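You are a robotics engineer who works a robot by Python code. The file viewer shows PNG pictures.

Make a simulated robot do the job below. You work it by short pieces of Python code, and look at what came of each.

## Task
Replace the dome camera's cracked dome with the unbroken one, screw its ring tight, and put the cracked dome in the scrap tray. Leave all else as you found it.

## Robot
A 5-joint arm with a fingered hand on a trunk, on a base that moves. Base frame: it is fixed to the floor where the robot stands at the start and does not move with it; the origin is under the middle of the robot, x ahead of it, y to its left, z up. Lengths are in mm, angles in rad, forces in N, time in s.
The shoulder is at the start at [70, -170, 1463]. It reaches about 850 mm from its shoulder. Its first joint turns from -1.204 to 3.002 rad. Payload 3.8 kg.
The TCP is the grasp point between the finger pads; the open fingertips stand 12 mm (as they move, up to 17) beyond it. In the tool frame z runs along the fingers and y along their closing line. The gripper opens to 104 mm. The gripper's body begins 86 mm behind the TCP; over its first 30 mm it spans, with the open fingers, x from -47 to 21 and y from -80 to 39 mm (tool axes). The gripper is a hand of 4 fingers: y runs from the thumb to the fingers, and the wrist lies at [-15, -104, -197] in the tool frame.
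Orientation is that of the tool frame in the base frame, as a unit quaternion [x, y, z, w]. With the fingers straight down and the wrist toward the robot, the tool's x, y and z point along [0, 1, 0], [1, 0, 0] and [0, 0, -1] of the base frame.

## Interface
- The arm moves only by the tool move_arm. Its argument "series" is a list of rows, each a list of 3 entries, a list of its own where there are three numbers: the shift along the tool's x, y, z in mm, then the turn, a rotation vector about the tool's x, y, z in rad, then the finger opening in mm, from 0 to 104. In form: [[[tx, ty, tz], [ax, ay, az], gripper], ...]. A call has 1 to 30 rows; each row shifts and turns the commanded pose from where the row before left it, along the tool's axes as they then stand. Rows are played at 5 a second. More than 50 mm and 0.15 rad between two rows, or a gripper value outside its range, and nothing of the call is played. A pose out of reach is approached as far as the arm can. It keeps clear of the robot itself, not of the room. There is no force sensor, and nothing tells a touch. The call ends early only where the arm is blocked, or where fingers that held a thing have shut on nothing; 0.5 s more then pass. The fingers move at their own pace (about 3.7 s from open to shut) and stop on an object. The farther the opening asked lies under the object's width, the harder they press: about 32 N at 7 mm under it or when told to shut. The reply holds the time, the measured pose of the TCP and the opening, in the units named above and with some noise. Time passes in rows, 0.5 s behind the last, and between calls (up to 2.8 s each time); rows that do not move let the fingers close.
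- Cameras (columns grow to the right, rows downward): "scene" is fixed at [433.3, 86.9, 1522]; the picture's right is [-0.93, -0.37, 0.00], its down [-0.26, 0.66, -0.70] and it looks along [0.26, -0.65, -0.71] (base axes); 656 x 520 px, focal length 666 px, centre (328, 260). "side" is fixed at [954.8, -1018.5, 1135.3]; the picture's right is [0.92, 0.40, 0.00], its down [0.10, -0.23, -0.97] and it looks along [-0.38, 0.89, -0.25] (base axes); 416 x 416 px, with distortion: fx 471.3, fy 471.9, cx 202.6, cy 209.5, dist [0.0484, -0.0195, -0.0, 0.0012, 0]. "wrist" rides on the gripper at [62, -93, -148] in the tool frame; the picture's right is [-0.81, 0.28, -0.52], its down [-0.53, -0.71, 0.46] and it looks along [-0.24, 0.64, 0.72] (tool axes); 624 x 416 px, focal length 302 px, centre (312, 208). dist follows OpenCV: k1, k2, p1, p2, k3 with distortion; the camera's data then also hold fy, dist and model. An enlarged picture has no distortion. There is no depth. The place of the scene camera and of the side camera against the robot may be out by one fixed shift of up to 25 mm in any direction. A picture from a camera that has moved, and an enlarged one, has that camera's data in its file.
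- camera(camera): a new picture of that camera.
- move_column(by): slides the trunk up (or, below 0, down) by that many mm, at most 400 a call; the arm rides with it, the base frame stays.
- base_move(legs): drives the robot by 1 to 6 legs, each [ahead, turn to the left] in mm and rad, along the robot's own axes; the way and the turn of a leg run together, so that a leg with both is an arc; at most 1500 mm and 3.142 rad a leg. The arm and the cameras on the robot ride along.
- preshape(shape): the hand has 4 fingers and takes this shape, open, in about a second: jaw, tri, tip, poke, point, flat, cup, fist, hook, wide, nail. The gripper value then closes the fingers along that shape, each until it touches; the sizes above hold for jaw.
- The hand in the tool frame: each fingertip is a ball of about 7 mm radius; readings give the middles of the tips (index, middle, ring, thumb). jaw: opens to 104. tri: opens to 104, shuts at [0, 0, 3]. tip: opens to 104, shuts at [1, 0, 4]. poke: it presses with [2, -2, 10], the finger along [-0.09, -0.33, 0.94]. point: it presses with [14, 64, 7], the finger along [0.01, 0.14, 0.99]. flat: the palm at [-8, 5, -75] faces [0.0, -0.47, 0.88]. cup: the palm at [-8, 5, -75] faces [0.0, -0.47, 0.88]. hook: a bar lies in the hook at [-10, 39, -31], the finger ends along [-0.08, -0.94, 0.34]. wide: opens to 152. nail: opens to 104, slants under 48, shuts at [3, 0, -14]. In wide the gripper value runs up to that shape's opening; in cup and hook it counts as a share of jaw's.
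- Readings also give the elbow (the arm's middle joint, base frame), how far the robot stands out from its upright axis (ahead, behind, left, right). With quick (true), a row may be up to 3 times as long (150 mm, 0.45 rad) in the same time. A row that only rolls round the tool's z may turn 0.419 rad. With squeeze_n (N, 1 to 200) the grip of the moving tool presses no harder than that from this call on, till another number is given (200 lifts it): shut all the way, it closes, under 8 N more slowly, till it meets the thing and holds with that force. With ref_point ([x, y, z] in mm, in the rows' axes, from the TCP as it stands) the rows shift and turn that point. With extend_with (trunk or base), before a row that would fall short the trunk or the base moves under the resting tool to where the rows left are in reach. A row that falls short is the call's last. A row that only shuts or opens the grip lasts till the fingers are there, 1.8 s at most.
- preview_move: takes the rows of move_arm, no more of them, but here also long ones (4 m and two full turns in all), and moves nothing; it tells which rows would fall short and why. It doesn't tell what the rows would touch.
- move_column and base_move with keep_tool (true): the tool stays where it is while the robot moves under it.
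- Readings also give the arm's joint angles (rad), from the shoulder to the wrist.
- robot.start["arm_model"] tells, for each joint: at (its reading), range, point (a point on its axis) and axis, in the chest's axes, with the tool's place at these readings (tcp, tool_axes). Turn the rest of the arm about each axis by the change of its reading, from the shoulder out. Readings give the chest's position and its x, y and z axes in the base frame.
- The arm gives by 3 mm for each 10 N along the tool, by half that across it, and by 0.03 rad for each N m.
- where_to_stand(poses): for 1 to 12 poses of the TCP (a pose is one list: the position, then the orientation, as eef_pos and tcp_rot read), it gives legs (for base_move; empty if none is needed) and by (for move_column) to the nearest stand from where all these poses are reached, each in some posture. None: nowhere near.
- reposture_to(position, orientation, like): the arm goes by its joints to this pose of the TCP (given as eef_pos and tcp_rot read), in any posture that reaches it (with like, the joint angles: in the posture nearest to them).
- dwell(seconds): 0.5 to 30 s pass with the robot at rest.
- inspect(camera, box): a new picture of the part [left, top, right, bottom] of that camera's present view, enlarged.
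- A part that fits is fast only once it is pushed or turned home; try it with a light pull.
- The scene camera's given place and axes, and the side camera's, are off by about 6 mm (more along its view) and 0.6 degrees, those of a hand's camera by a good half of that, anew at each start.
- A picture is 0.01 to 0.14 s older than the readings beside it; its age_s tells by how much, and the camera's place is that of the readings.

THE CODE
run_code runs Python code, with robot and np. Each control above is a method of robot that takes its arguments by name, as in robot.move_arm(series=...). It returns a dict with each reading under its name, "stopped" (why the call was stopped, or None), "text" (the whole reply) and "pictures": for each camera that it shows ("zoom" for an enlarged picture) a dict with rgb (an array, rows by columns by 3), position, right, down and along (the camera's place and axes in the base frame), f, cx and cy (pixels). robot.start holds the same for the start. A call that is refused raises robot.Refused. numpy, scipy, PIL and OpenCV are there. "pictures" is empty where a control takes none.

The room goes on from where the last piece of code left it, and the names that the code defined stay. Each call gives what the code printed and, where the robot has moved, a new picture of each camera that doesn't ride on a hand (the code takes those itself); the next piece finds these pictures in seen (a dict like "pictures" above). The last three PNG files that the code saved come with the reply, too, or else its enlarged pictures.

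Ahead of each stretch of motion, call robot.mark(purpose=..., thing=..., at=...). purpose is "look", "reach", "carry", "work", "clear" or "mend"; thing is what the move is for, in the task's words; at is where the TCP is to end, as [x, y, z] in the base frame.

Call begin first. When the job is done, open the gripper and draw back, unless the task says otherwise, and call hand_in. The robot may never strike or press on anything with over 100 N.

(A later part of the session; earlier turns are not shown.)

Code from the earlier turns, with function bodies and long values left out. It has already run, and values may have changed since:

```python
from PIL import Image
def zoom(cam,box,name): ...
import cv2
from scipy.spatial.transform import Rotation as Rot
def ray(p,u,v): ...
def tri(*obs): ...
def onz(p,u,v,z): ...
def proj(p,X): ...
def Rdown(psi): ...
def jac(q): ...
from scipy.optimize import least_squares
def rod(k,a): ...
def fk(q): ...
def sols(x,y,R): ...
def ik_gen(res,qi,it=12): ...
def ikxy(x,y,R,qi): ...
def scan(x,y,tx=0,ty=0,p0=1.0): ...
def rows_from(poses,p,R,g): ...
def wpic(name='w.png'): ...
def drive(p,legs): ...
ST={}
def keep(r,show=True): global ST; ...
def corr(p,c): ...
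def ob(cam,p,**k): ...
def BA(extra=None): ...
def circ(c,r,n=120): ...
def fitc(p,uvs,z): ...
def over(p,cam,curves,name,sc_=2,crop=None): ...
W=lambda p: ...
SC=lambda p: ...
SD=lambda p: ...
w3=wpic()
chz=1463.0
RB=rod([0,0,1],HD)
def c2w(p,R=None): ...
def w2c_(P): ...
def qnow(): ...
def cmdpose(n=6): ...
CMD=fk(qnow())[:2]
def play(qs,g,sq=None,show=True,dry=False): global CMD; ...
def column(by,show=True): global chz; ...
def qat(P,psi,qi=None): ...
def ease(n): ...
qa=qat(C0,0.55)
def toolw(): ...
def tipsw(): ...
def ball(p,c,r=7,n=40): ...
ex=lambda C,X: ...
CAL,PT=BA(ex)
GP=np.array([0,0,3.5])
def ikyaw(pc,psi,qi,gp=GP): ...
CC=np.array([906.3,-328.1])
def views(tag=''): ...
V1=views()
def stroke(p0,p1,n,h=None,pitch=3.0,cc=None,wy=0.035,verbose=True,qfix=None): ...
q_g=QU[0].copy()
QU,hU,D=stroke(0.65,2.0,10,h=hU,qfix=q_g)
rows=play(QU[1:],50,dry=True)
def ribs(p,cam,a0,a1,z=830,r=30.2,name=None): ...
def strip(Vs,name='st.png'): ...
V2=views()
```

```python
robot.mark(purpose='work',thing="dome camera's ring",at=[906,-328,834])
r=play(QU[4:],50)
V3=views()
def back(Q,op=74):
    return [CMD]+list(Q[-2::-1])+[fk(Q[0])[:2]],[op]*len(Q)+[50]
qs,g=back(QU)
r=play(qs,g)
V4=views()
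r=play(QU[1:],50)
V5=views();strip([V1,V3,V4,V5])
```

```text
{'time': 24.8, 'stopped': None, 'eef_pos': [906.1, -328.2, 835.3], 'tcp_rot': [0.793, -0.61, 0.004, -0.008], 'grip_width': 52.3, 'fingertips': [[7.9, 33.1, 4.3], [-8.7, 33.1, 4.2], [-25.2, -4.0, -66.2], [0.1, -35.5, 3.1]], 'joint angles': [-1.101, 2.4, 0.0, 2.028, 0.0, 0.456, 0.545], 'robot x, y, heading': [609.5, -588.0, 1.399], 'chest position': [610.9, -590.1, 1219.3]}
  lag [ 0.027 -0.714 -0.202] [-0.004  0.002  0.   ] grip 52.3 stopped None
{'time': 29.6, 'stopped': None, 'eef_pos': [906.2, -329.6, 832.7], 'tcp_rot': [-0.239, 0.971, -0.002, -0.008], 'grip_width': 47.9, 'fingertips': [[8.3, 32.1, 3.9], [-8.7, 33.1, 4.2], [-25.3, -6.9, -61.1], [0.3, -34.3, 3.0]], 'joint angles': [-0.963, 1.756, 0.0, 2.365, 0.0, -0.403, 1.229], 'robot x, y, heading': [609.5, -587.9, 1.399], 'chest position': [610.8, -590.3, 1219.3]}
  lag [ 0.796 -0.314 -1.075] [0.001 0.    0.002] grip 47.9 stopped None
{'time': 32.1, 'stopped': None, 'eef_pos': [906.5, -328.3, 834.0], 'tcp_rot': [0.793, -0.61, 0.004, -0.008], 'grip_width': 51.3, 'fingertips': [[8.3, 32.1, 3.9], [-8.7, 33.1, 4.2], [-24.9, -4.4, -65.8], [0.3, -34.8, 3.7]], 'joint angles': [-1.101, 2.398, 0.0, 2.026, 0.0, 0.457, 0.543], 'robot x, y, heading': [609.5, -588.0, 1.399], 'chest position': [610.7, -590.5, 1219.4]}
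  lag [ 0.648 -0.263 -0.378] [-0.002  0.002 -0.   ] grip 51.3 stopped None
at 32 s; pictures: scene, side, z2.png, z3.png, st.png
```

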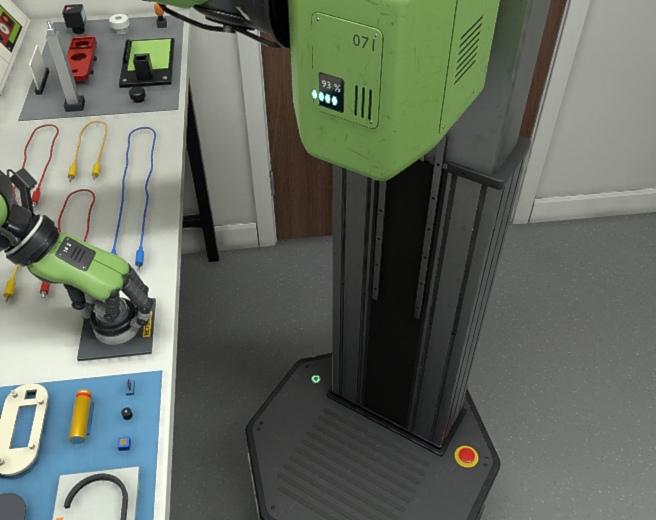

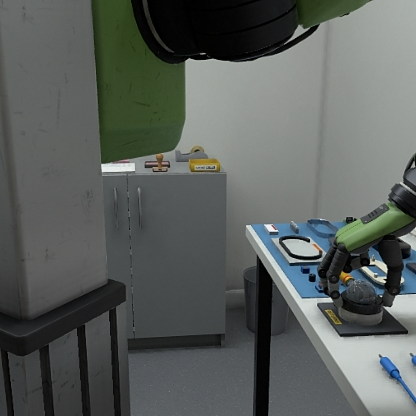

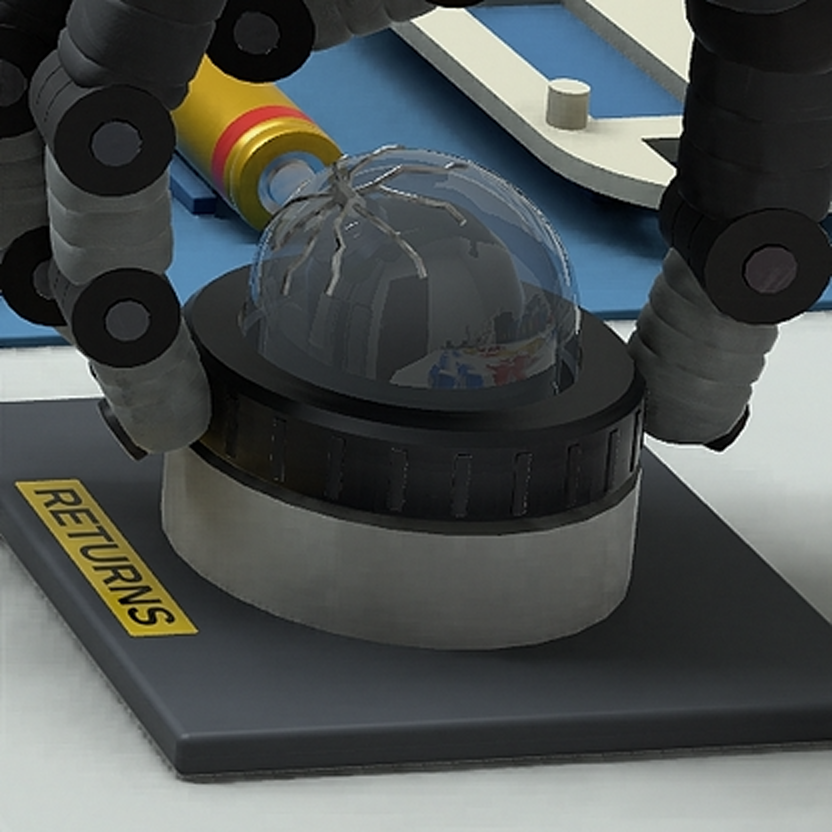

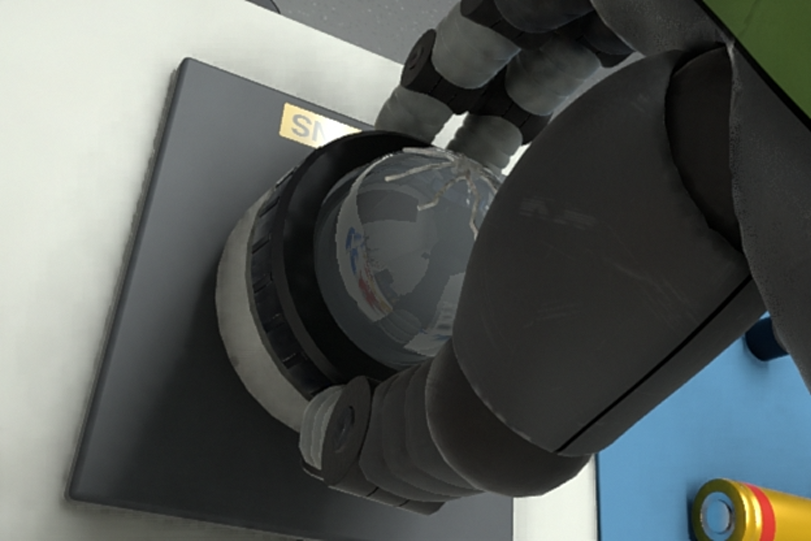

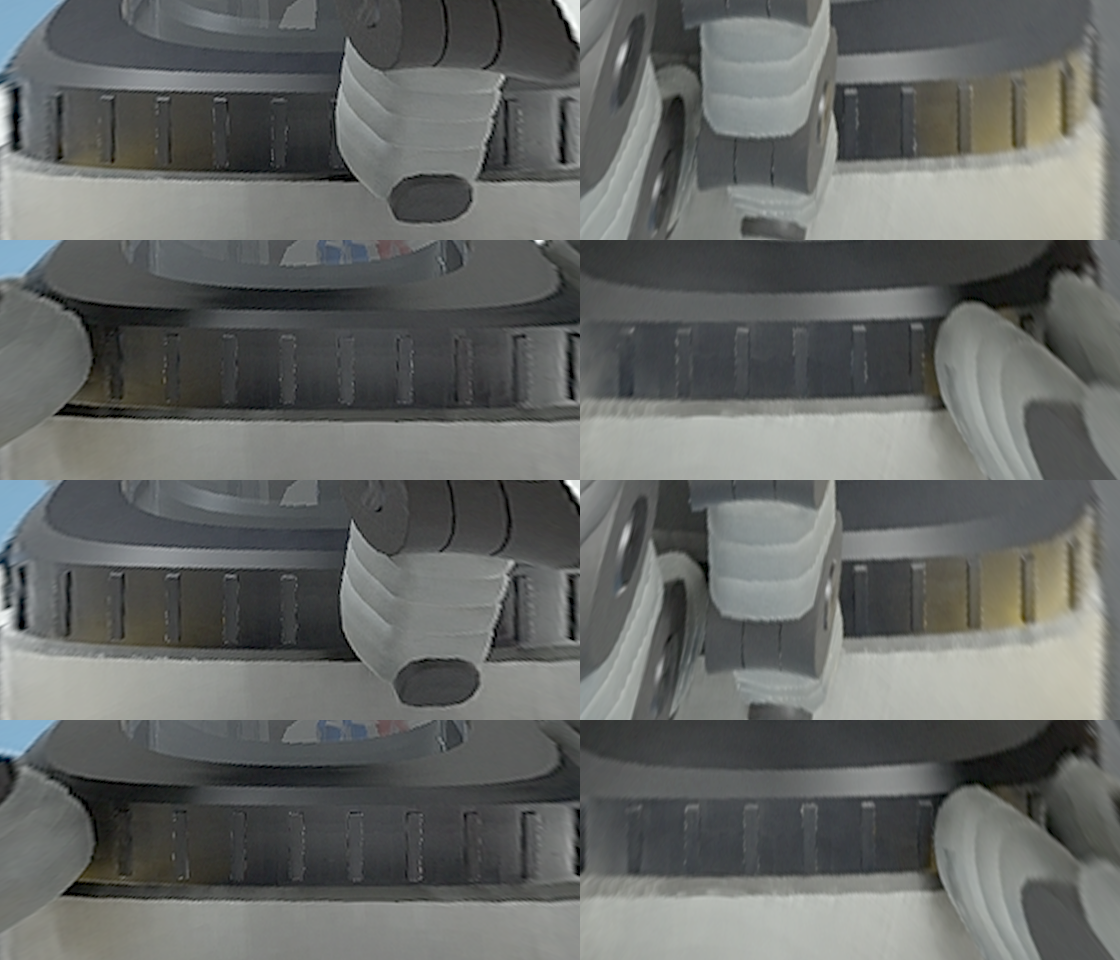

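```python
def gray(im): return cv2.GaussianBlur(cv2.cvtColor(im,cv2.COLOR_RGB2GRAY).astype(np.float32),(0,0),1.0)
def ringstate(V,ref=None):
    ref=V3 if ref is None else ref;out=[]
    for i,cam,a0,a1,x0,x1,y0,y1 in ((1,'side',-160,-15,230,410,80,164),(0,'scene',80,215,100,280,60,155)):
        A=gray(ribs(ref[i],cam,a0,a1));B=gray(ribs(V[i],cam,a0,a1))
        hp=lambda X:X-cv2.GaussianBlur(X,(0,0),6)
        M=cv2.matchTemplate(hp(B)[:y1+20,x0-30:x1+30],hp(A)[y0:y1,x0:x1],cv2.TM_CCOEFF_NORMED)
        _,mx,_,l=cv2.minMaxLoc(M);out.append((cam,'deg',(l[0]-30)/4,'up',(y0-l[1])/8,round(mx,2)))
    return out
print(ringstate(V5))
def nudge(q,dw,wt=(0.3,0.3,0.05,0.02,0.02,0.003)):
    P0,R0_,_=fk(q);tgt=P0+R0_@GP+RB.T@np.array(dw,float)
    def f(v):
        P,R,_=fk(v);return np.r_[P+R@GP-tgt,Rot.from_matrix(R@R0_.T).as_rotvec()]/wt
    return least_squares(f,q,x_scale='jac').x
QP=QU.copy();QP[-2]=nudge(QU[-2],[0,0,0.6]);QP[-1]=nudge(QU[-1],[0,0,1.8])
print(Rot.from_matrix(Rdown(2.0).T@fk(QP[-1])[1]).as_rotvec())
VS=[V3,V5];ANG=2.7
def unstroke():
    global ANG
    robot.mark(purpose='work',thing="dome camera's ring",at=[906,-328,835])
    qs,g=back(QU,72)
    play(qs+list(QP[1:]),g+[50]*10,show=False);ANG+=1.35
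    VS.append(views());print(ANG,ringstate(VS[-1]),ST['fingertips']);strip(VS[-4:])
unstroke()
```

```text
[('side', 'deg', 2.25, 'up', 0.375, 0.67), ('scene', 'deg', 2.25, 'up', 0.5, 0.91)]
[ 0.01  -0.001 -0.   ]
  lag [ 0.741 -0.295 -1.445] [-0.    -0.003  0.004] grip 51.7 stopped None
4.050000000000001 [('side', 'deg', 4.75, 'up', 0.75, 0.72), ('scene', 'deg', 4.75, 'up', 0.875, 0.86)] [[7.7, 33.2, 4.0], [-8.7, 33.1, 4.2], [-24.7, -2.7, -65.2], [0.3, -34.8, 3.7]]
at 39 s; pictures: scene, side, z2.png, z3.png, st.png
```

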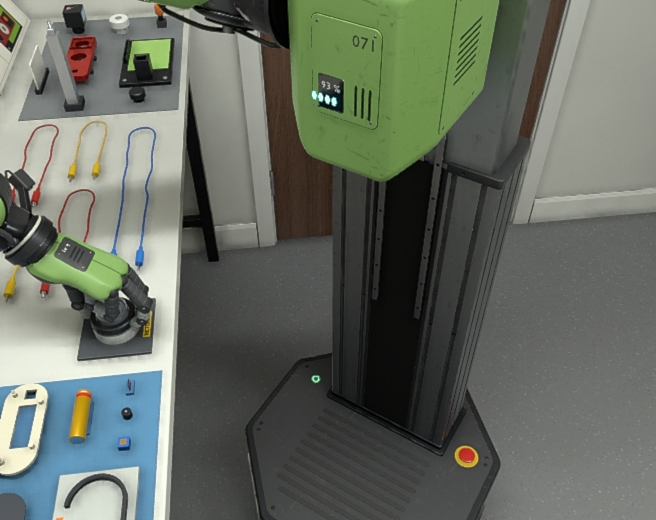

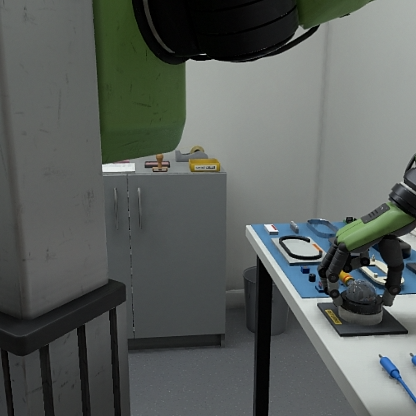

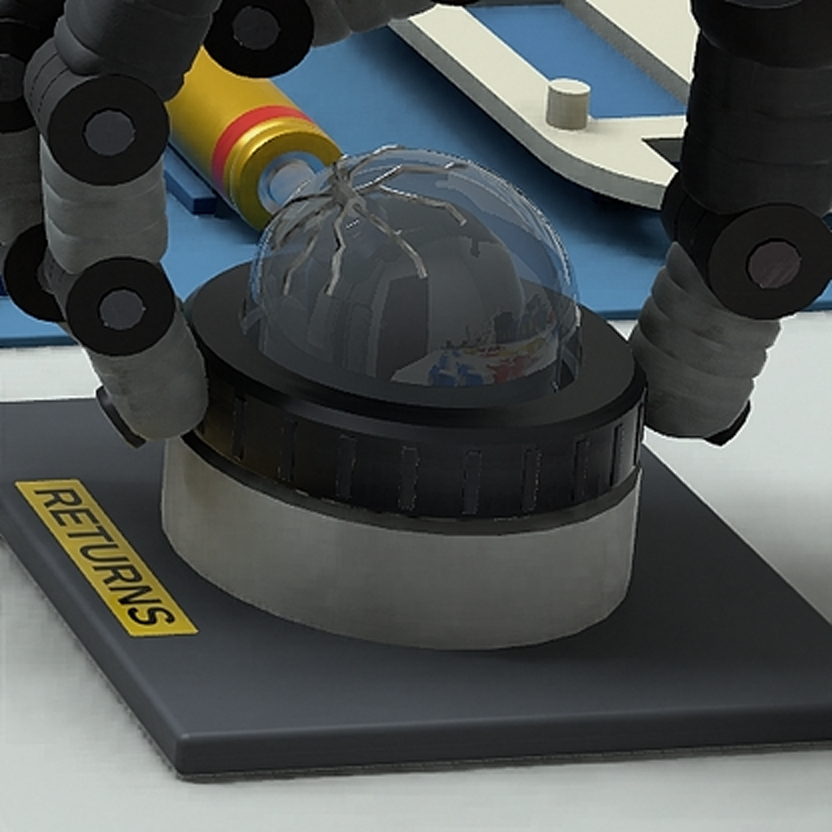

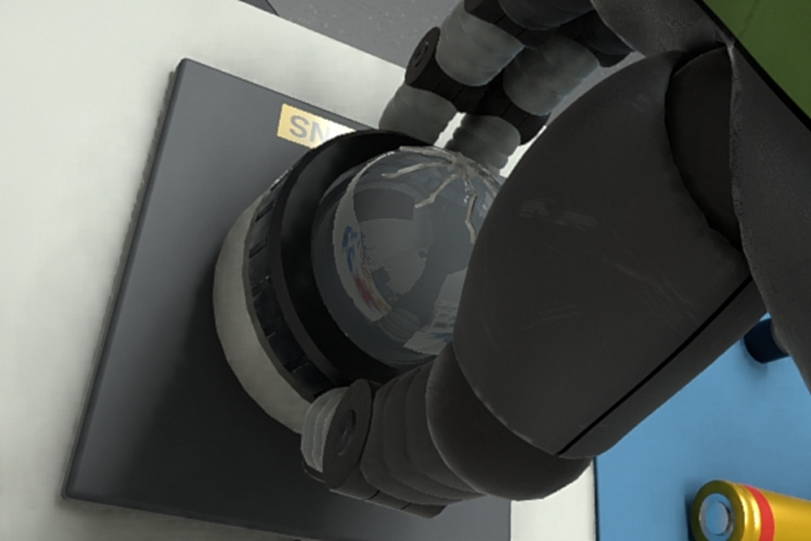

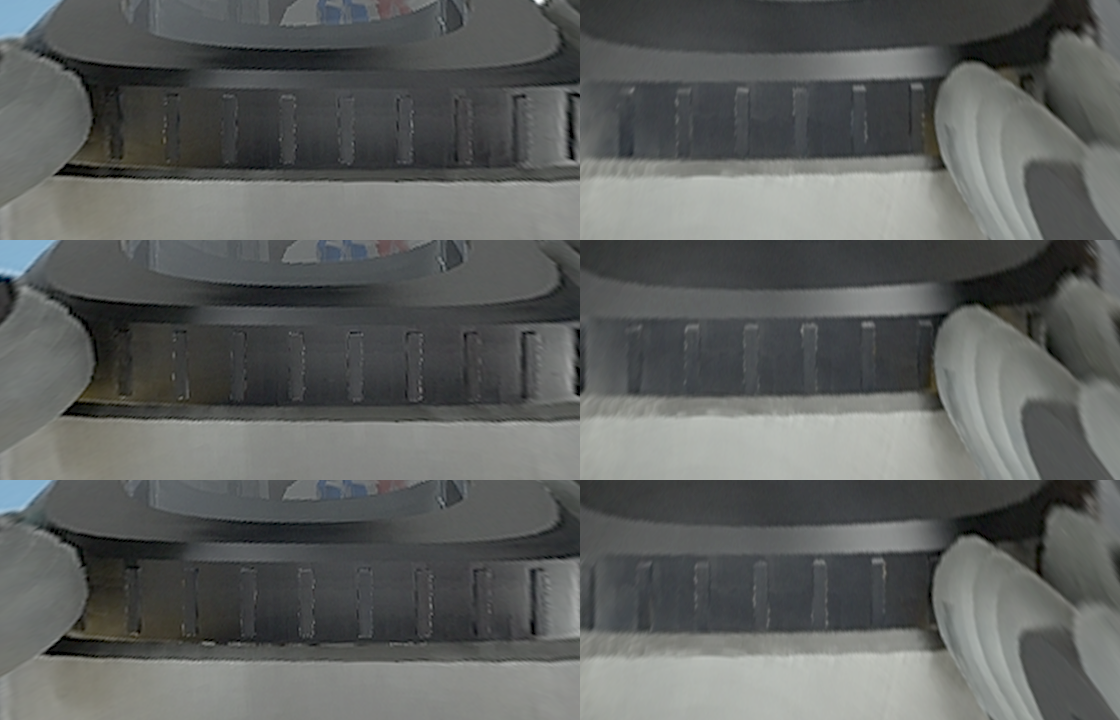

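```python
def loop(nmax):
    for k in range(nmax):
        prev=ringstate(VS[-1])
        unstroke();now=ringstate(VS[-1])
        du=np.mean([now[i][4]-prev[i][4] for i in (0,1)]);print('rise',du)
        if ST['stopped'] or not 0.15<du<0.75: break
loop(3)
```

```text
lag [ 1.795  0.103 -1.456] [-0.001 -0.001 -0.001] grip 52.0 stopped None
5.4 [('side', 'deg', 6.25, 'up', 1.25, 0.64), ('scene', 'deg', 5.75, 'up', 1.375, 0.86)] [[8.4, 34.5, 4.1], [-8.5, 34.4, 3.7], [-25.8, -3.9, -65.3], [-0.7, -34.1, 3.0]]
rise 0.5
  lag [ 1.686 -0.15  -1.979] [ 0.004  0.    -0.002] grip 51.9 stopped None
6.75 [('side', 'deg', -5.0, 'up', 1.75, 0.66), ('scene', 'deg', -5.25, 'up', 1.625, 0.84)] [[9.2, 33.1, 3.9], [-9.3, 33.9, 3.7], [-25.9, -5.2, -65.0], [-1.4, -35.7, 3.2]]
rise 0.375
  lag [ 1.422 -0.527 -2.278] [ 0.002 -0.002  0.003] grip 51.5 stopped None
8.1 [('side', 'deg', -3.0, 'up', 2.125, 0.63), ('scene', 'deg', -3.25, 'up', 2.125, 0.88)] [[9.2, 33.1, 3.9], [-9.3, 33.9, 3.7], [-24.8, -4.3, -66.0], [0.6, -35.3, 3.3]]
rise 0.4375
at 59 s; pictures: scene, side, z2.png, z3.png, st.png
```

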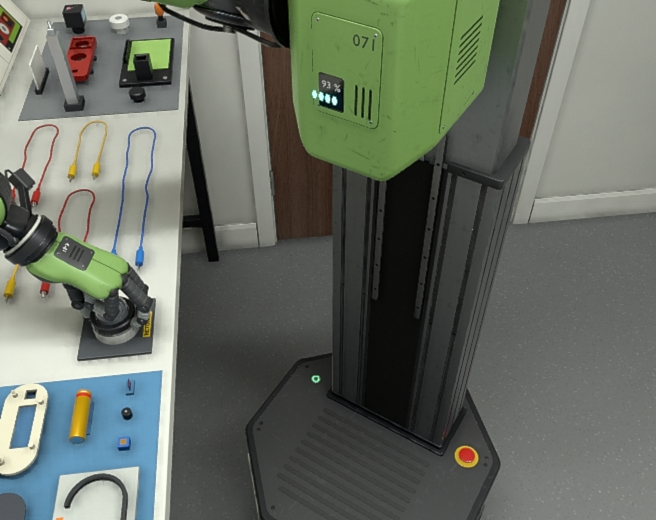

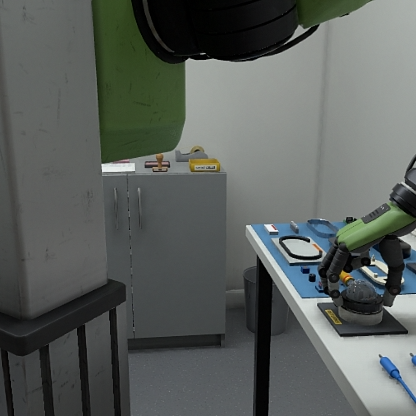

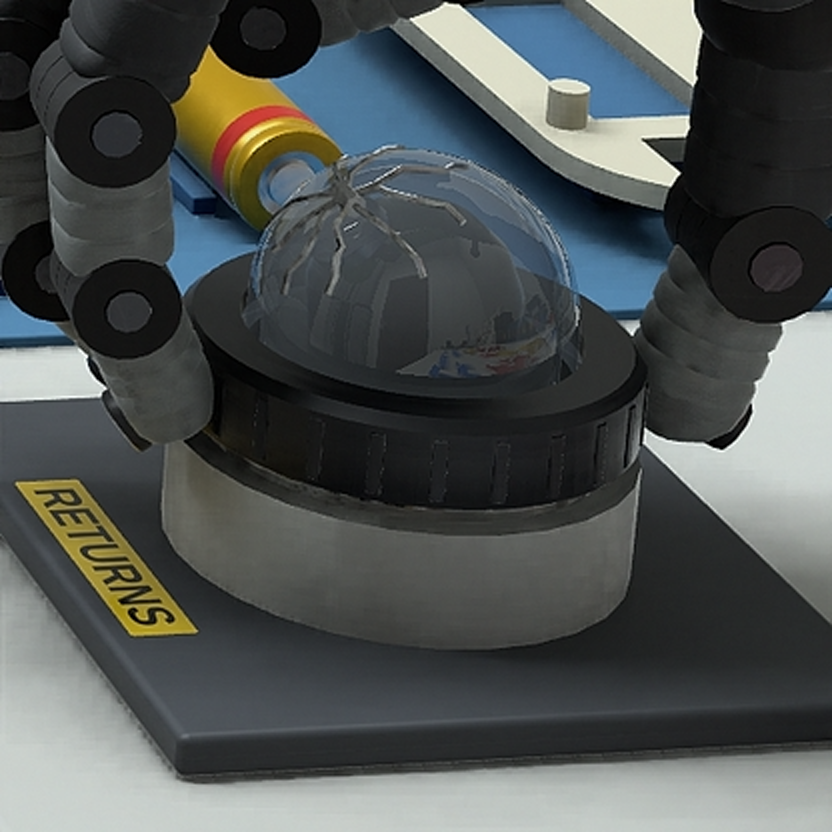

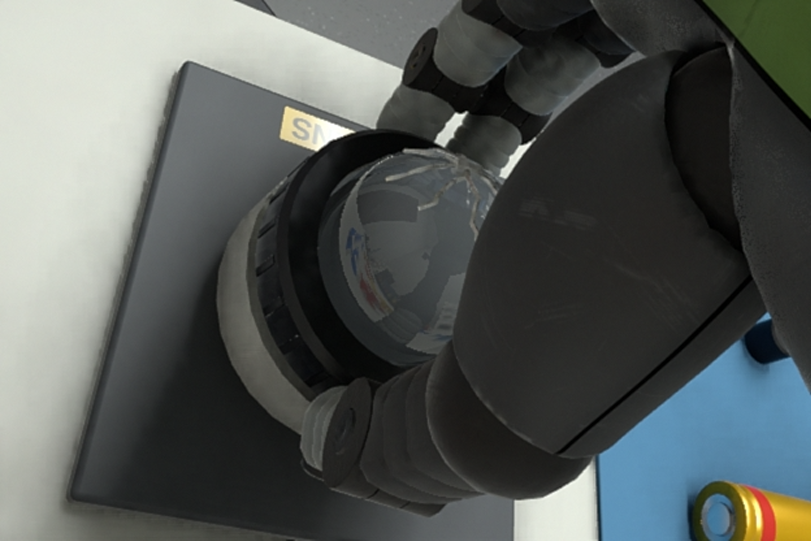

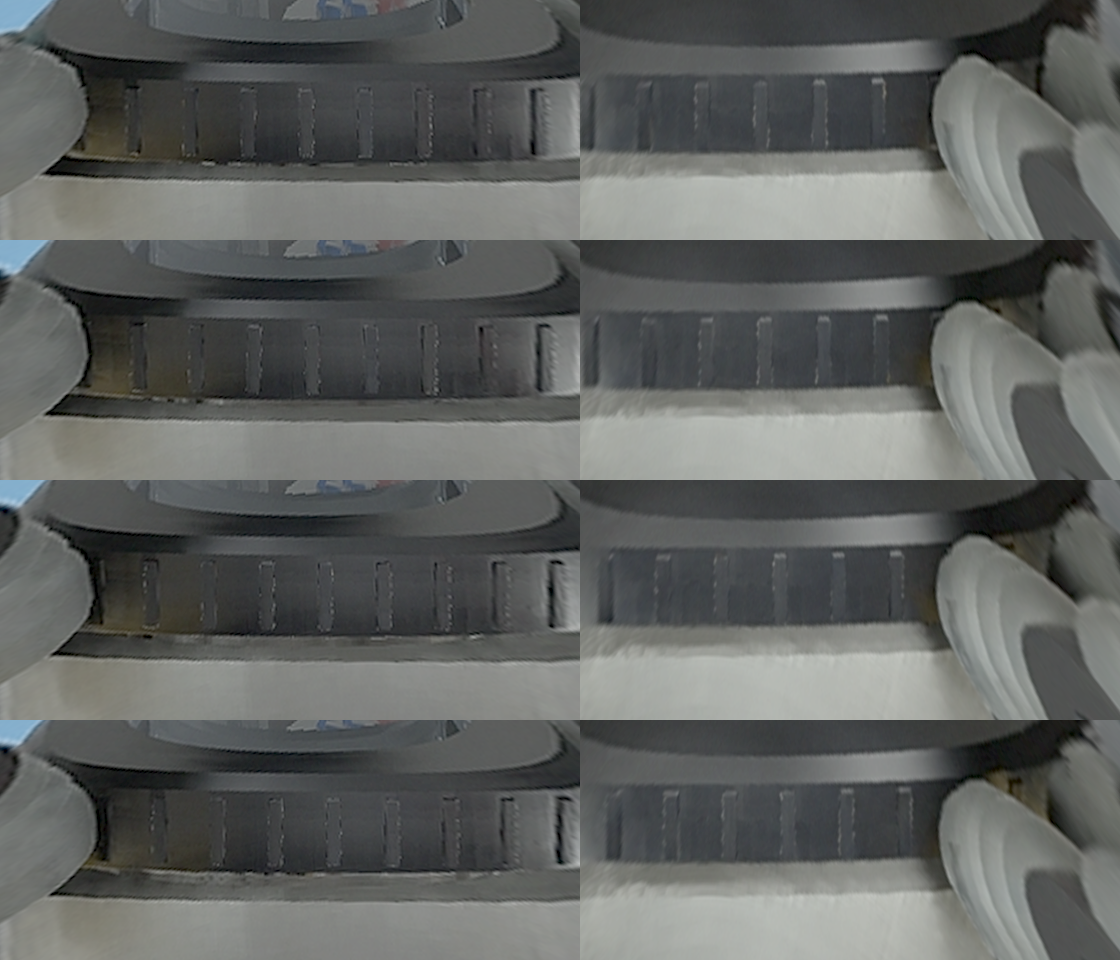

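```python
P,R=cmdpose();Pc,Rc=c2w(*CMD);Pm,Rm=toolw()
print('cmd',P,'mine',Pc,'joints',Pm,'eef',ST['eef_pos'],ST['chest position'],ST['trunk travel left (down, up)'])
print(Rot.from_matrix(R@Rc.T).as_rotvec(),Rot.from_matrix(Rm@Rc.T).as_rotvec())
w=VS[-1][2];print('from wrist cam',w['position']-Rm@[62,-93,-148])
```

```text
cmd [ 905.943 -327.792  835.757] mine [ 906.337 -328.2    837.093] joints [ 907.759 -328.727  834.815] eef [906.5, -329.0, 834.5] [610.9, -589.1, 1218.8] [-671.0, 269.0]
[-0.     0.001  0.001] [ 0.002 -0.002  0.003]
from wrist cam [ 906.73  -329.525  832.801]
at 59 s; pictures: scene, side
```

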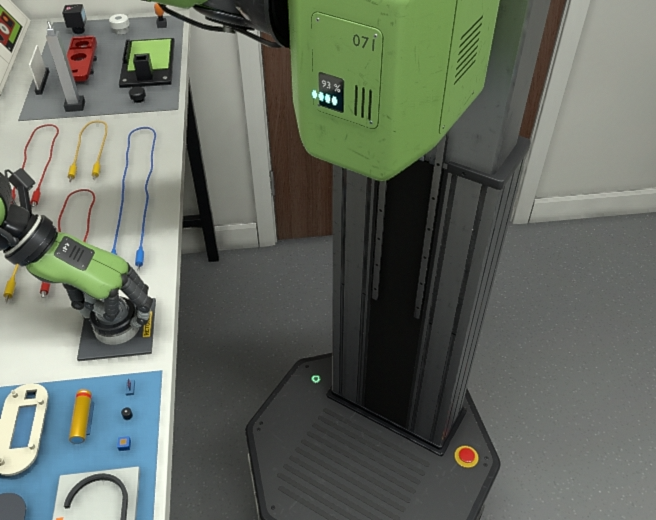

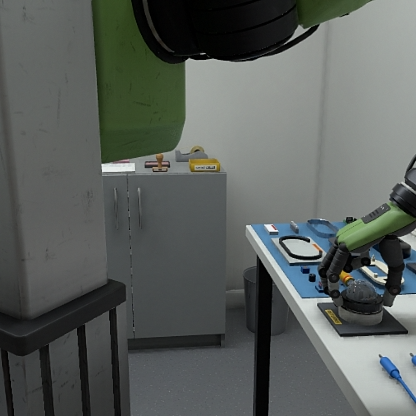

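```python
robot.mark(purpose='work',thing="dome camera's ring",at=[906,-328,838])
r=column(3)
V=views();a=ringstate(V);b=ringstate(VS[-1]);print(a,b)
if abs(a[1][4]-b[1][4])<0.4: loop(3)
```

```text
{'time': 59.5, 'stopped': None, 'eef_pos': [906.6, -329.1, 837.2], 'tcp_rot': [0.793, -0.609, 0.003, -0.005], 'grip_width': 51.5, 'fingertips': [[9.2, 33.1, 3.9], [-9.3, 33.9, 3.7], [-24.8, -4.3, -66.0], [0.6, -35.3, 3.3]], 'joint angles': [-1.103, 2.396, 0.0, 2.021, 0.0, 0.468, 0.539], 'robot x, y, heading': [609.5, -588.0, 1.399], 'chest position': [610.3, -590.6, 1222.2]}
  chz 1221.575808720208 1222.2 [-674.0, 266.0] tcp [ 907.195 -329.25   837.903] None
[('side', 'deg', -2.75, 'up', 2.125, 0.71), ('scene', 'deg', -2.75, 'up', 2.125, 0.88)] [('side', 'deg', -3.0, 'up', 2.125, 0.63), ('scene', 'deg', -3.25, 'up', 2.125, 0.88)]
  lag [ 0.956 -0.281 -1.757] [ 0.005 -0.002 -0.002] grip 52.0 stopped None
9.45 [('side', 'deg', -2.25, 'up', 2.625, 0.7), ('scene', 'deg', -2.5, 'up', 2.5, 0.86)] [[8.3, 34.6, 4.0], [-9.3, 33.9, 3.7], [-25.0, -4.7, -64.6], [-0.3, -34.1, 2.6]]
rise 0.4375
  lag [ 0.497 -0.589 -1.633] [ 0.002 -0.003  0.003] grip 51.6 stopped None
10.799999999999999 [('side', 'deg', 0.75, 'up', 3.0, 0.64), ('scene', 'deg', 0.75, 'up', 3.0, 0.92)] [[9.3, 33.5, 4.2], [-9.3, 33.9, 3.7], [-25.0, -4.7, -64.6], [-0.1, -35.1, 3.3]]
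rise 0.4375
  lag [ 0.946  0.25  -0.367] [0.002 0.004 0.004] grip 51.6 stopped None
12.149999999999999 [('side', 'deg', 3.0, 'up', 3.375, 0.72), ('scene', 'deg', 3.25, 'up', 3.5, 0.89)] [[8.9, 33.5, 4.4], [-9.3, 33.9, 3.7], [-25.7, -3.9, -64.8], [-0.3, -34.3, 2.9]]
rise 0.4375
at 80 s; pictures: scene, side, z2.png, z3.png, st.png
```

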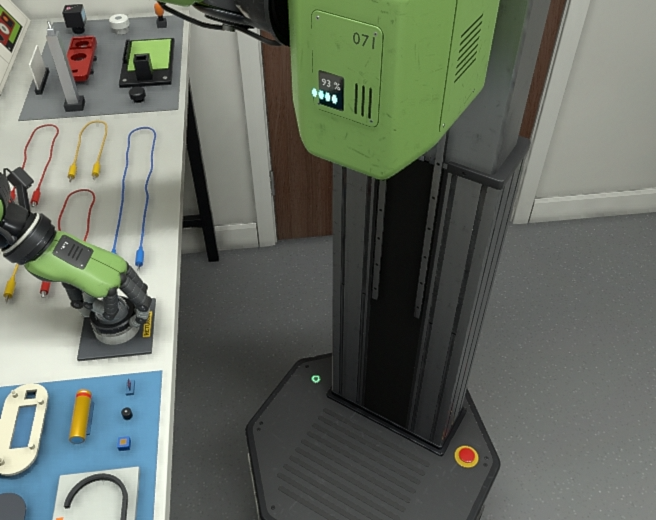

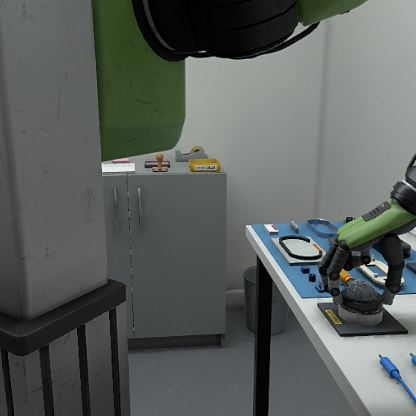

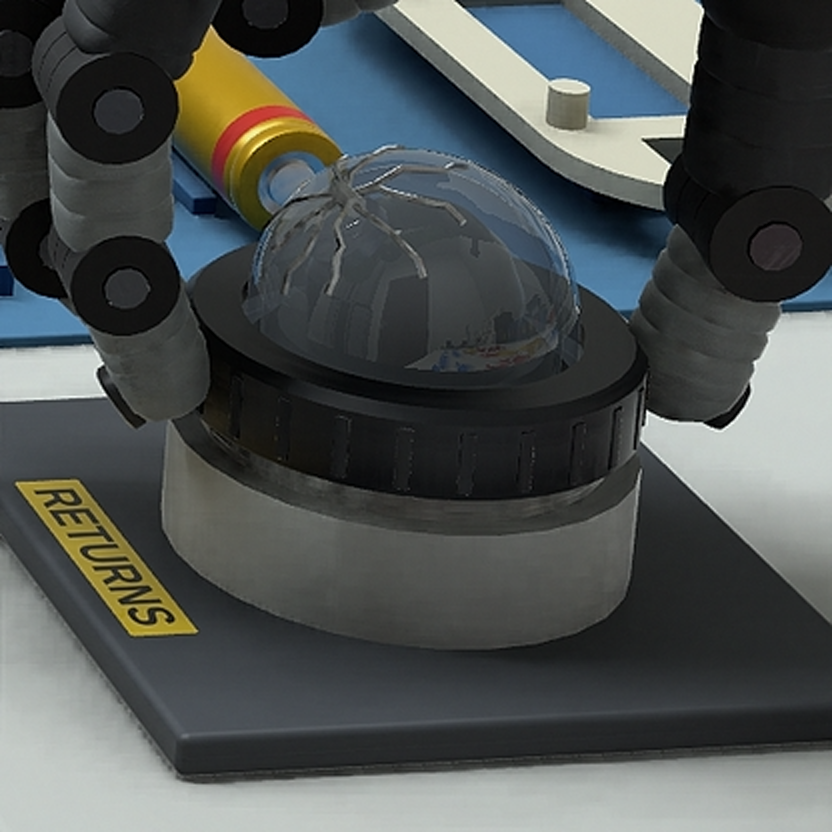

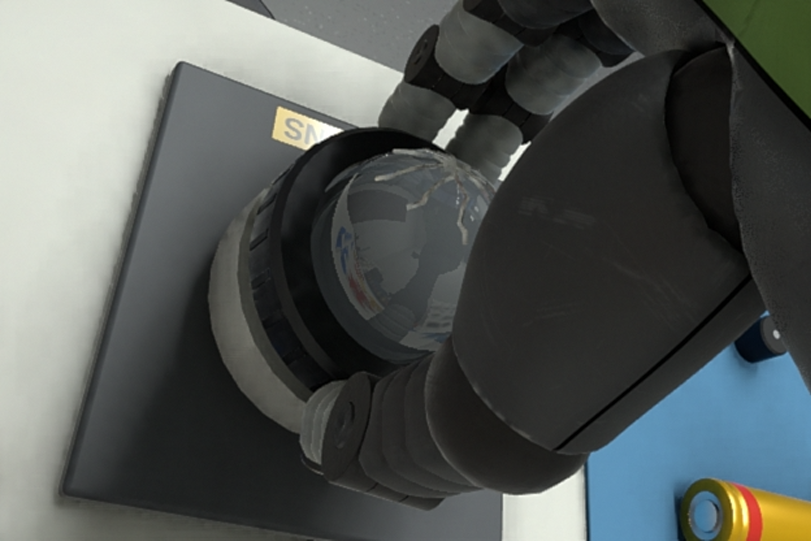

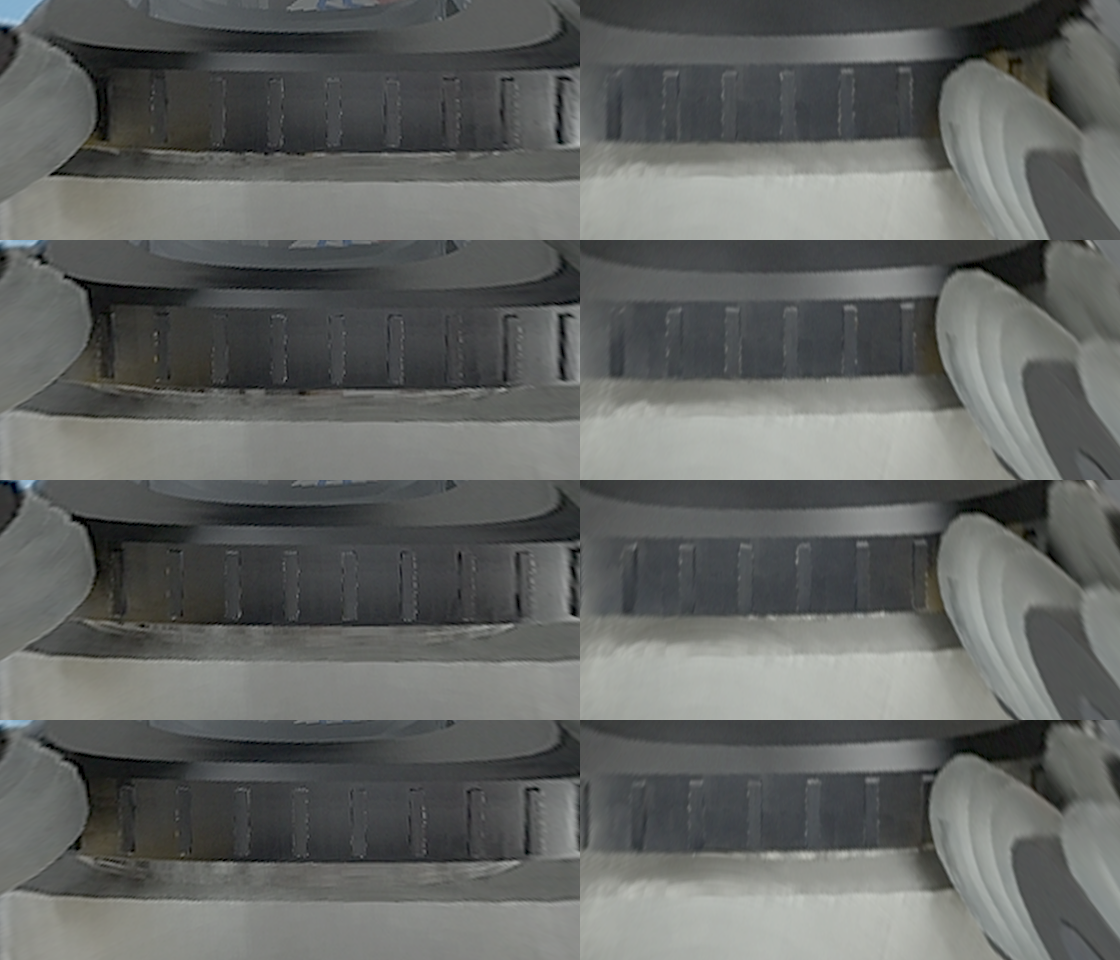

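```python
loop(3)
```

```text
lag [ 1.639  0.456 -1.581] [ 0.004 -0.002  0.   ] grip 52.3 stopped None
13.499999999999998 [('side', 'deg', 4.0, 'up', 3.875, 0.67), ('scene', 'deg', 4.0, 'up', 3.875, 0.84)] [[8.3, 33.7, 4.4], [-9.3, 33.9, 3.7], [-24.3, -3.9, -64.8], [-0.3, -34.3, 2.9]]
rise 0.4375
  lag [ 1.38  -0.069 -2.124] [-0.    -0.006  0.004] grip 51.9 stopped None
14.849999999999998 [('side', 'deg', 6.5, 'up', 4.25, 0.64), ('scene', 'deg', 6.5, 'up', 4.375, 0.89)] [[8.3, 33.7, 4.4], [-9.3, 33.9, 3.7], [-24.8, -4.1, -66.0], [-0.3, -34.3, 2.9]]
rise 0.4375
  lag [ 0.959  0.371 -0.507] [0.002 0.001 0.003] grip 51.3 stopped None
16.2 [('side', 'deg', -3.0, 'up', 7.625, 0.57), ('scene', 'deg', -7.5, 'up', 7.5, 0.19)] [[9.1, 31.8, 4.6], [-9.4, 32.6, 4.4], [-24.9, -4.8, -65.2], [-0.1, -36.8, 3.2]]
rise 3.25
at 100 s; pictures: scene, side, z2.png, z3.png, st.png
```

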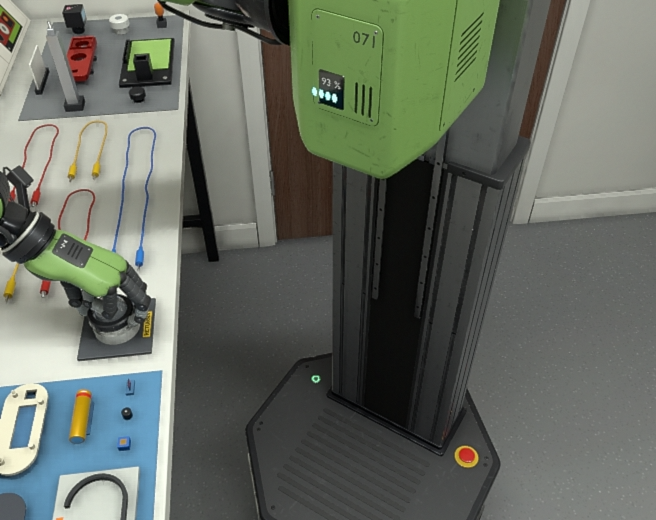

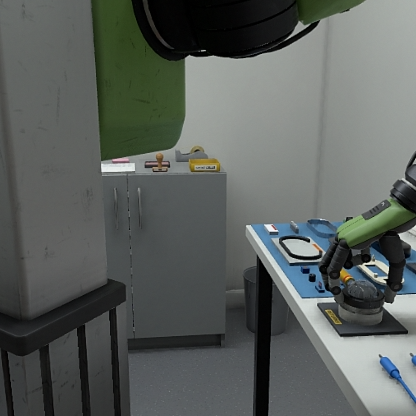

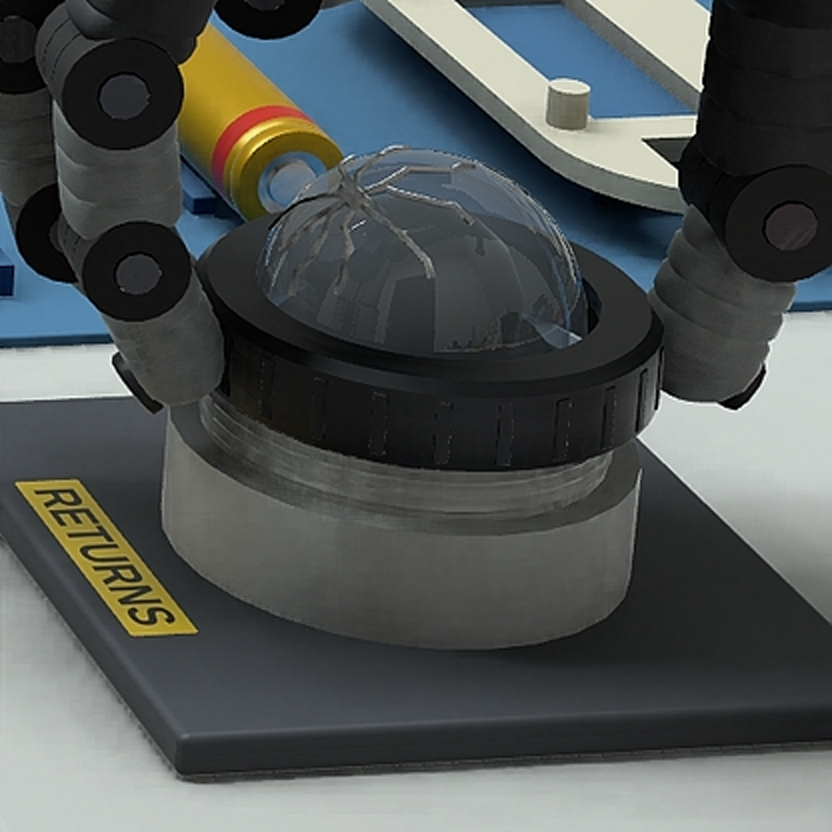

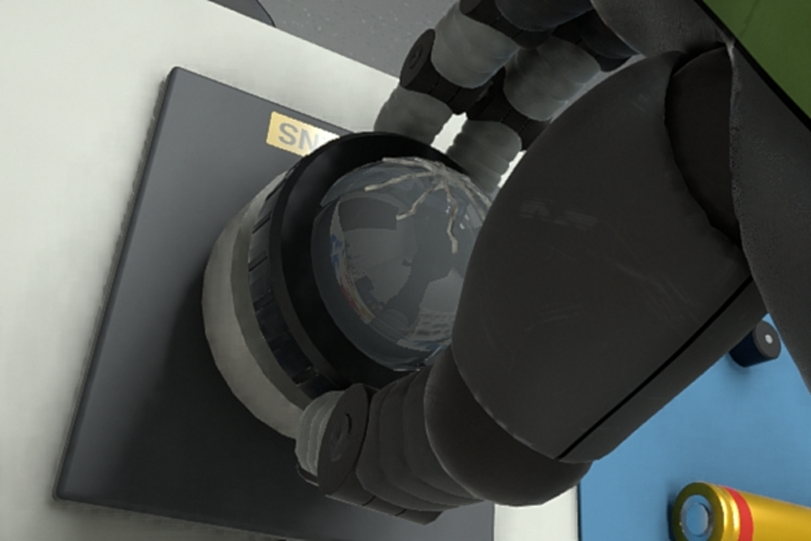

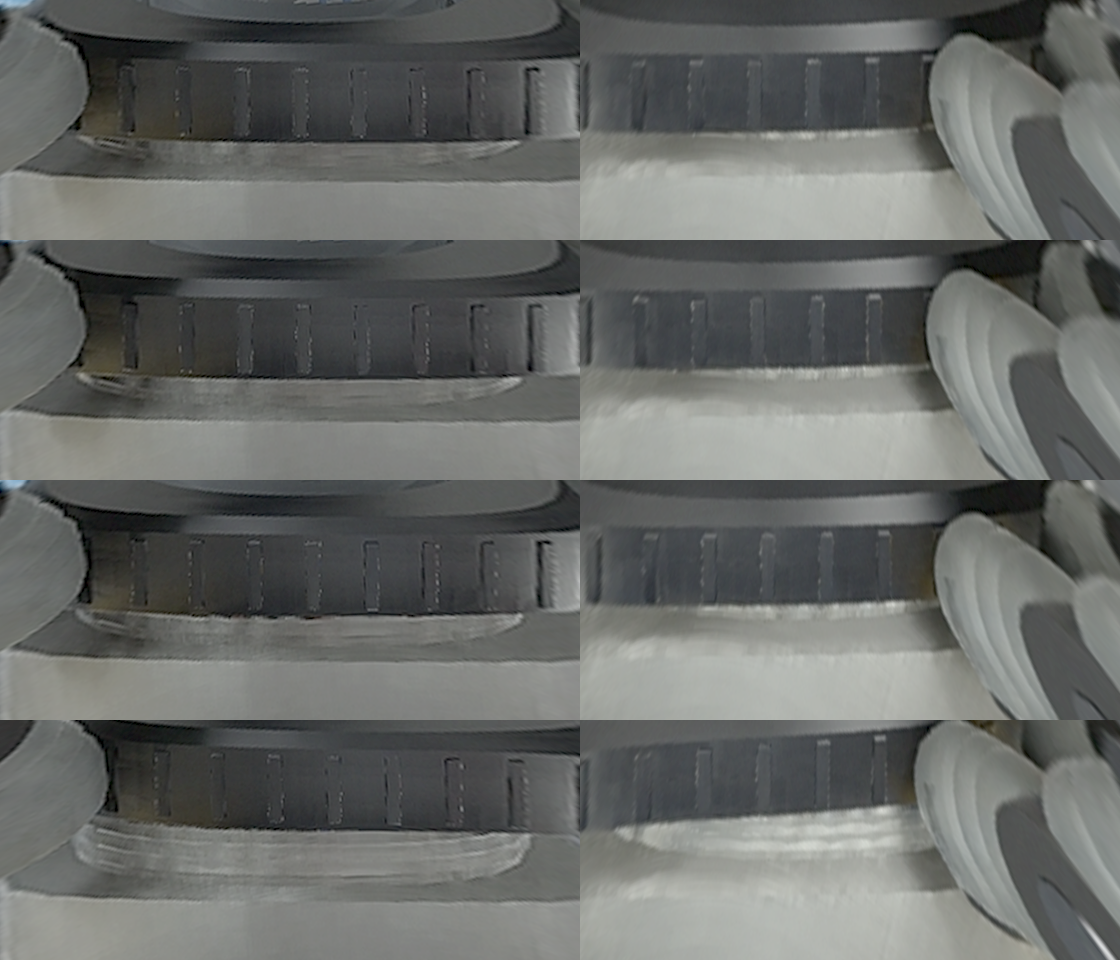

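```python
robot.mark(purpose='carry',thing="dome camera's ring",at=[1003,-266,812])
r=column(45)
s6=zoom('scene',[50,250,180,365],'z1.png');d6=zoom('side',[316,245,406,340],'b.png');w6=zoom('wrist',[130,175,470,402],'z3.png')
Image.fromarray(cv2.resize(d6['rgb'],None,fx=2,fy=2,interpolation=cv2.INTER_CUBIC)).save('z2.png')
print('plugs',[onz(W(w3),u,v,806) for u,v in [(173,361),(211,349),(251,332)]],'mat',[onz(W(w3),u,v,802) for u,v in [(6,247),(275,227)]])
for ps in (0.4,0.6,0.9,1.2): print(ps,fk(qat([1003,-266,812],ps))[0])
```

```text
{'time': 101.0, 'stopped': None, 'eef_pos': [907.6, -326.6, 884.7], 'tcp_rot': [0.793, -0.609, 0.003, -0.005], 'grip_width': 51.6, 'fingertips': [[9.1, 31.8, 4.6], [-9.4, 32.6, 4.4], [-24.9, -4.8, -65.2], [-0.1, -36.8, 3.2]], 'joint angles': [-1.096, 2.398, 0.0, 2.021, 0.0, 0.475, 0.546], 'robot x, y, heading': [609.5, -587.9, 1.399], 'chest position': [610.1, -591.7, 1266.0]}
  chz 1266.575808720208 1266.0 [-719.0, 221.0] tcp [ 906.668 -327.79   885.358] None
plugs [array([1000.241, -353.474,  806.   ]), array([1035.192, -334.065,  806.   ]), array([1076.774, -305.4  ,  806.   ])] mat [array([ 814.616, -289.298,  802.   ]), array([1076.277, -148.203,  802.   ])]
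0.4 [ 386.094 -330.93  -388.258]
0.6 [ 386.094 -330.93  -388.785]
0.9 [ 386.094 -330.93  -382.428]
1.2 [ 386.094 -330.93  -370.834]
at 101 s; pictures: scene, side, b.png, z3.png, z2.png
```

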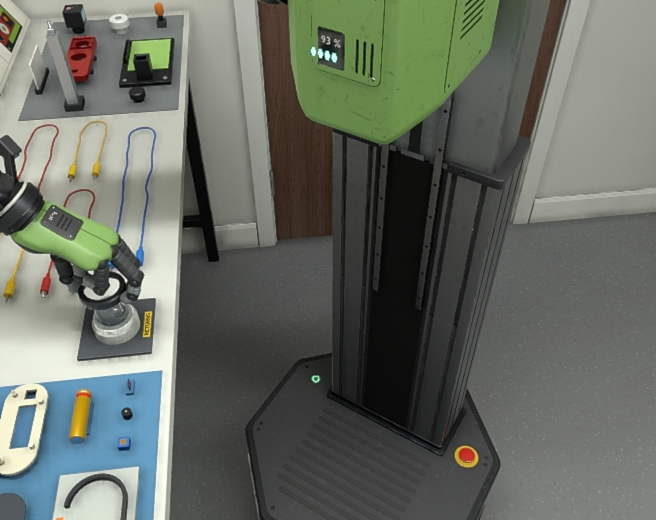

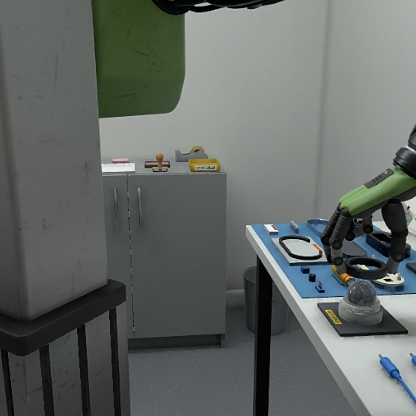

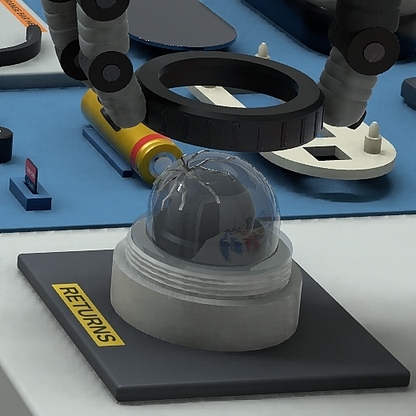

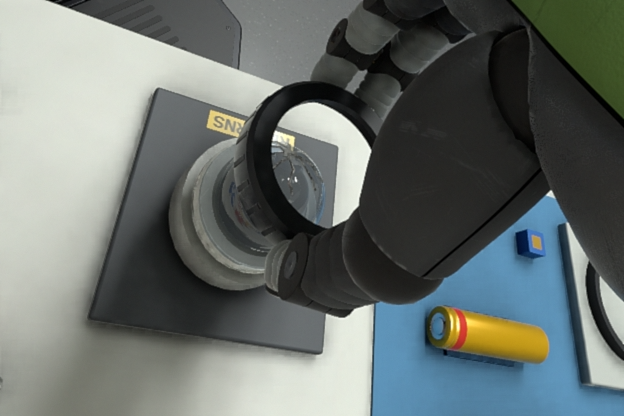

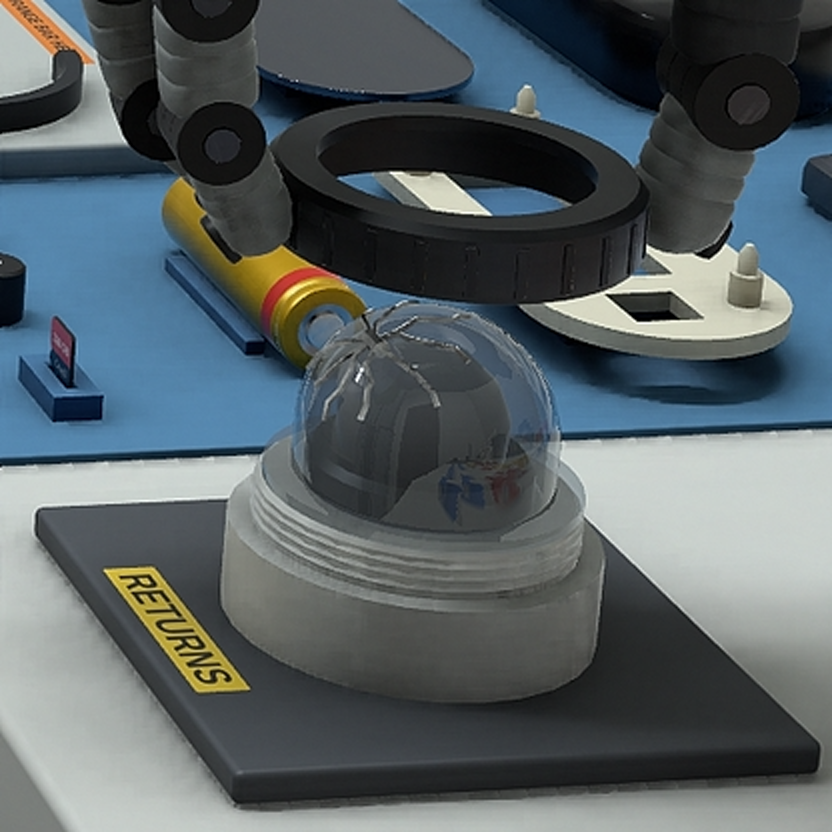

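```python
def psi_of(R): return np.arctan2(R[1,1],R[0,1])
def level_path(P1,psi1,n,fxy=lambda s:s,fps=lambda s:s):
    P0=c2w(CMD[0]);p0=psi_of(CMD[1]);q=qnow();Q=[]
    for s in ease(n):
        q=qat(P0+(np.r_[P1[:2],P0[2]]-P0)*fxy(s),p0+(psi1-p0)*fps(s),q);Q.append(q)
    return Q
PARK=np.array([1003,-266.])
Q=level_path(PARK,0.7,12,fxy=lambda s:s**1.6)
for q in Q:
    P,R=c2w(*fk(q)[:2]);T=P+np.array(ST['fingertips'])@R.T
    print(P,round(psi_of(fk(q)[1]),2),np.linalg.norm(T-[*CC,842],axis=1)-21-8)
rows=play(Q,50,dry=True);print(max(np.linalg.norm(r[1]) for r in rows))
# plate thickness from the side view
o=[onz(SD(d6),237/2,v/2,806.2) for v in (772,)];print(o,[proj(SD(d6),[*o[0][:2],z])*2 for z in (803,802,801)])
```

```text
[ 907.143 -327.681  887.36 ] 1.94 [22.904 23.681 84.528 27.564]
[ 909.451 -326.196  887.475] 1.85 [21.377 22.611 85.084 29.317]
[ 913.593 -323.531  886.755] 1.74 [18.26  20.637 85.476 31.771]
[ 919.798 -319.538  885.25 ] 1.62 [14.272 18.958 86.252 35.234]
[ 928.084 -314.206  883.233] 1.49 [11.495 19.818 88.258 40.049]
[ 938.224 -307.682  881.1  ] 1.35 [13.125 25.406 92.297 46.385]
[ 949.752 -300.263  879.251] 1.21 [20.973 36.05  98.739 54.12 ]
[ 962.01  -292.376  877.994] 1.08 [ 33.674  50.201 107.32   62.849]
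[ 974.218 -284.521  877.473] 0.96 [ 48.618  65.778 117.224  71.978]
[ 985.575 -277.212  877.637] 0.85 [ 63.573  80.942 127.357  80.819]
[ 995.356 -270.919  878.269] 0.77 [ 76.905  94.274 136.627  88.687]
[1003.    -266.     879.066] 0.7 [ 87.506 104.791 144.148  94.996]
0.13833352569486604
[array([ 887.687, -390.105,  806.2  ])] [array([[235.562, 790.658]]), array([[235.113, 796.479]]), array([[234.665, 802.296]])]
at 101 s; pictures: scene, side
```

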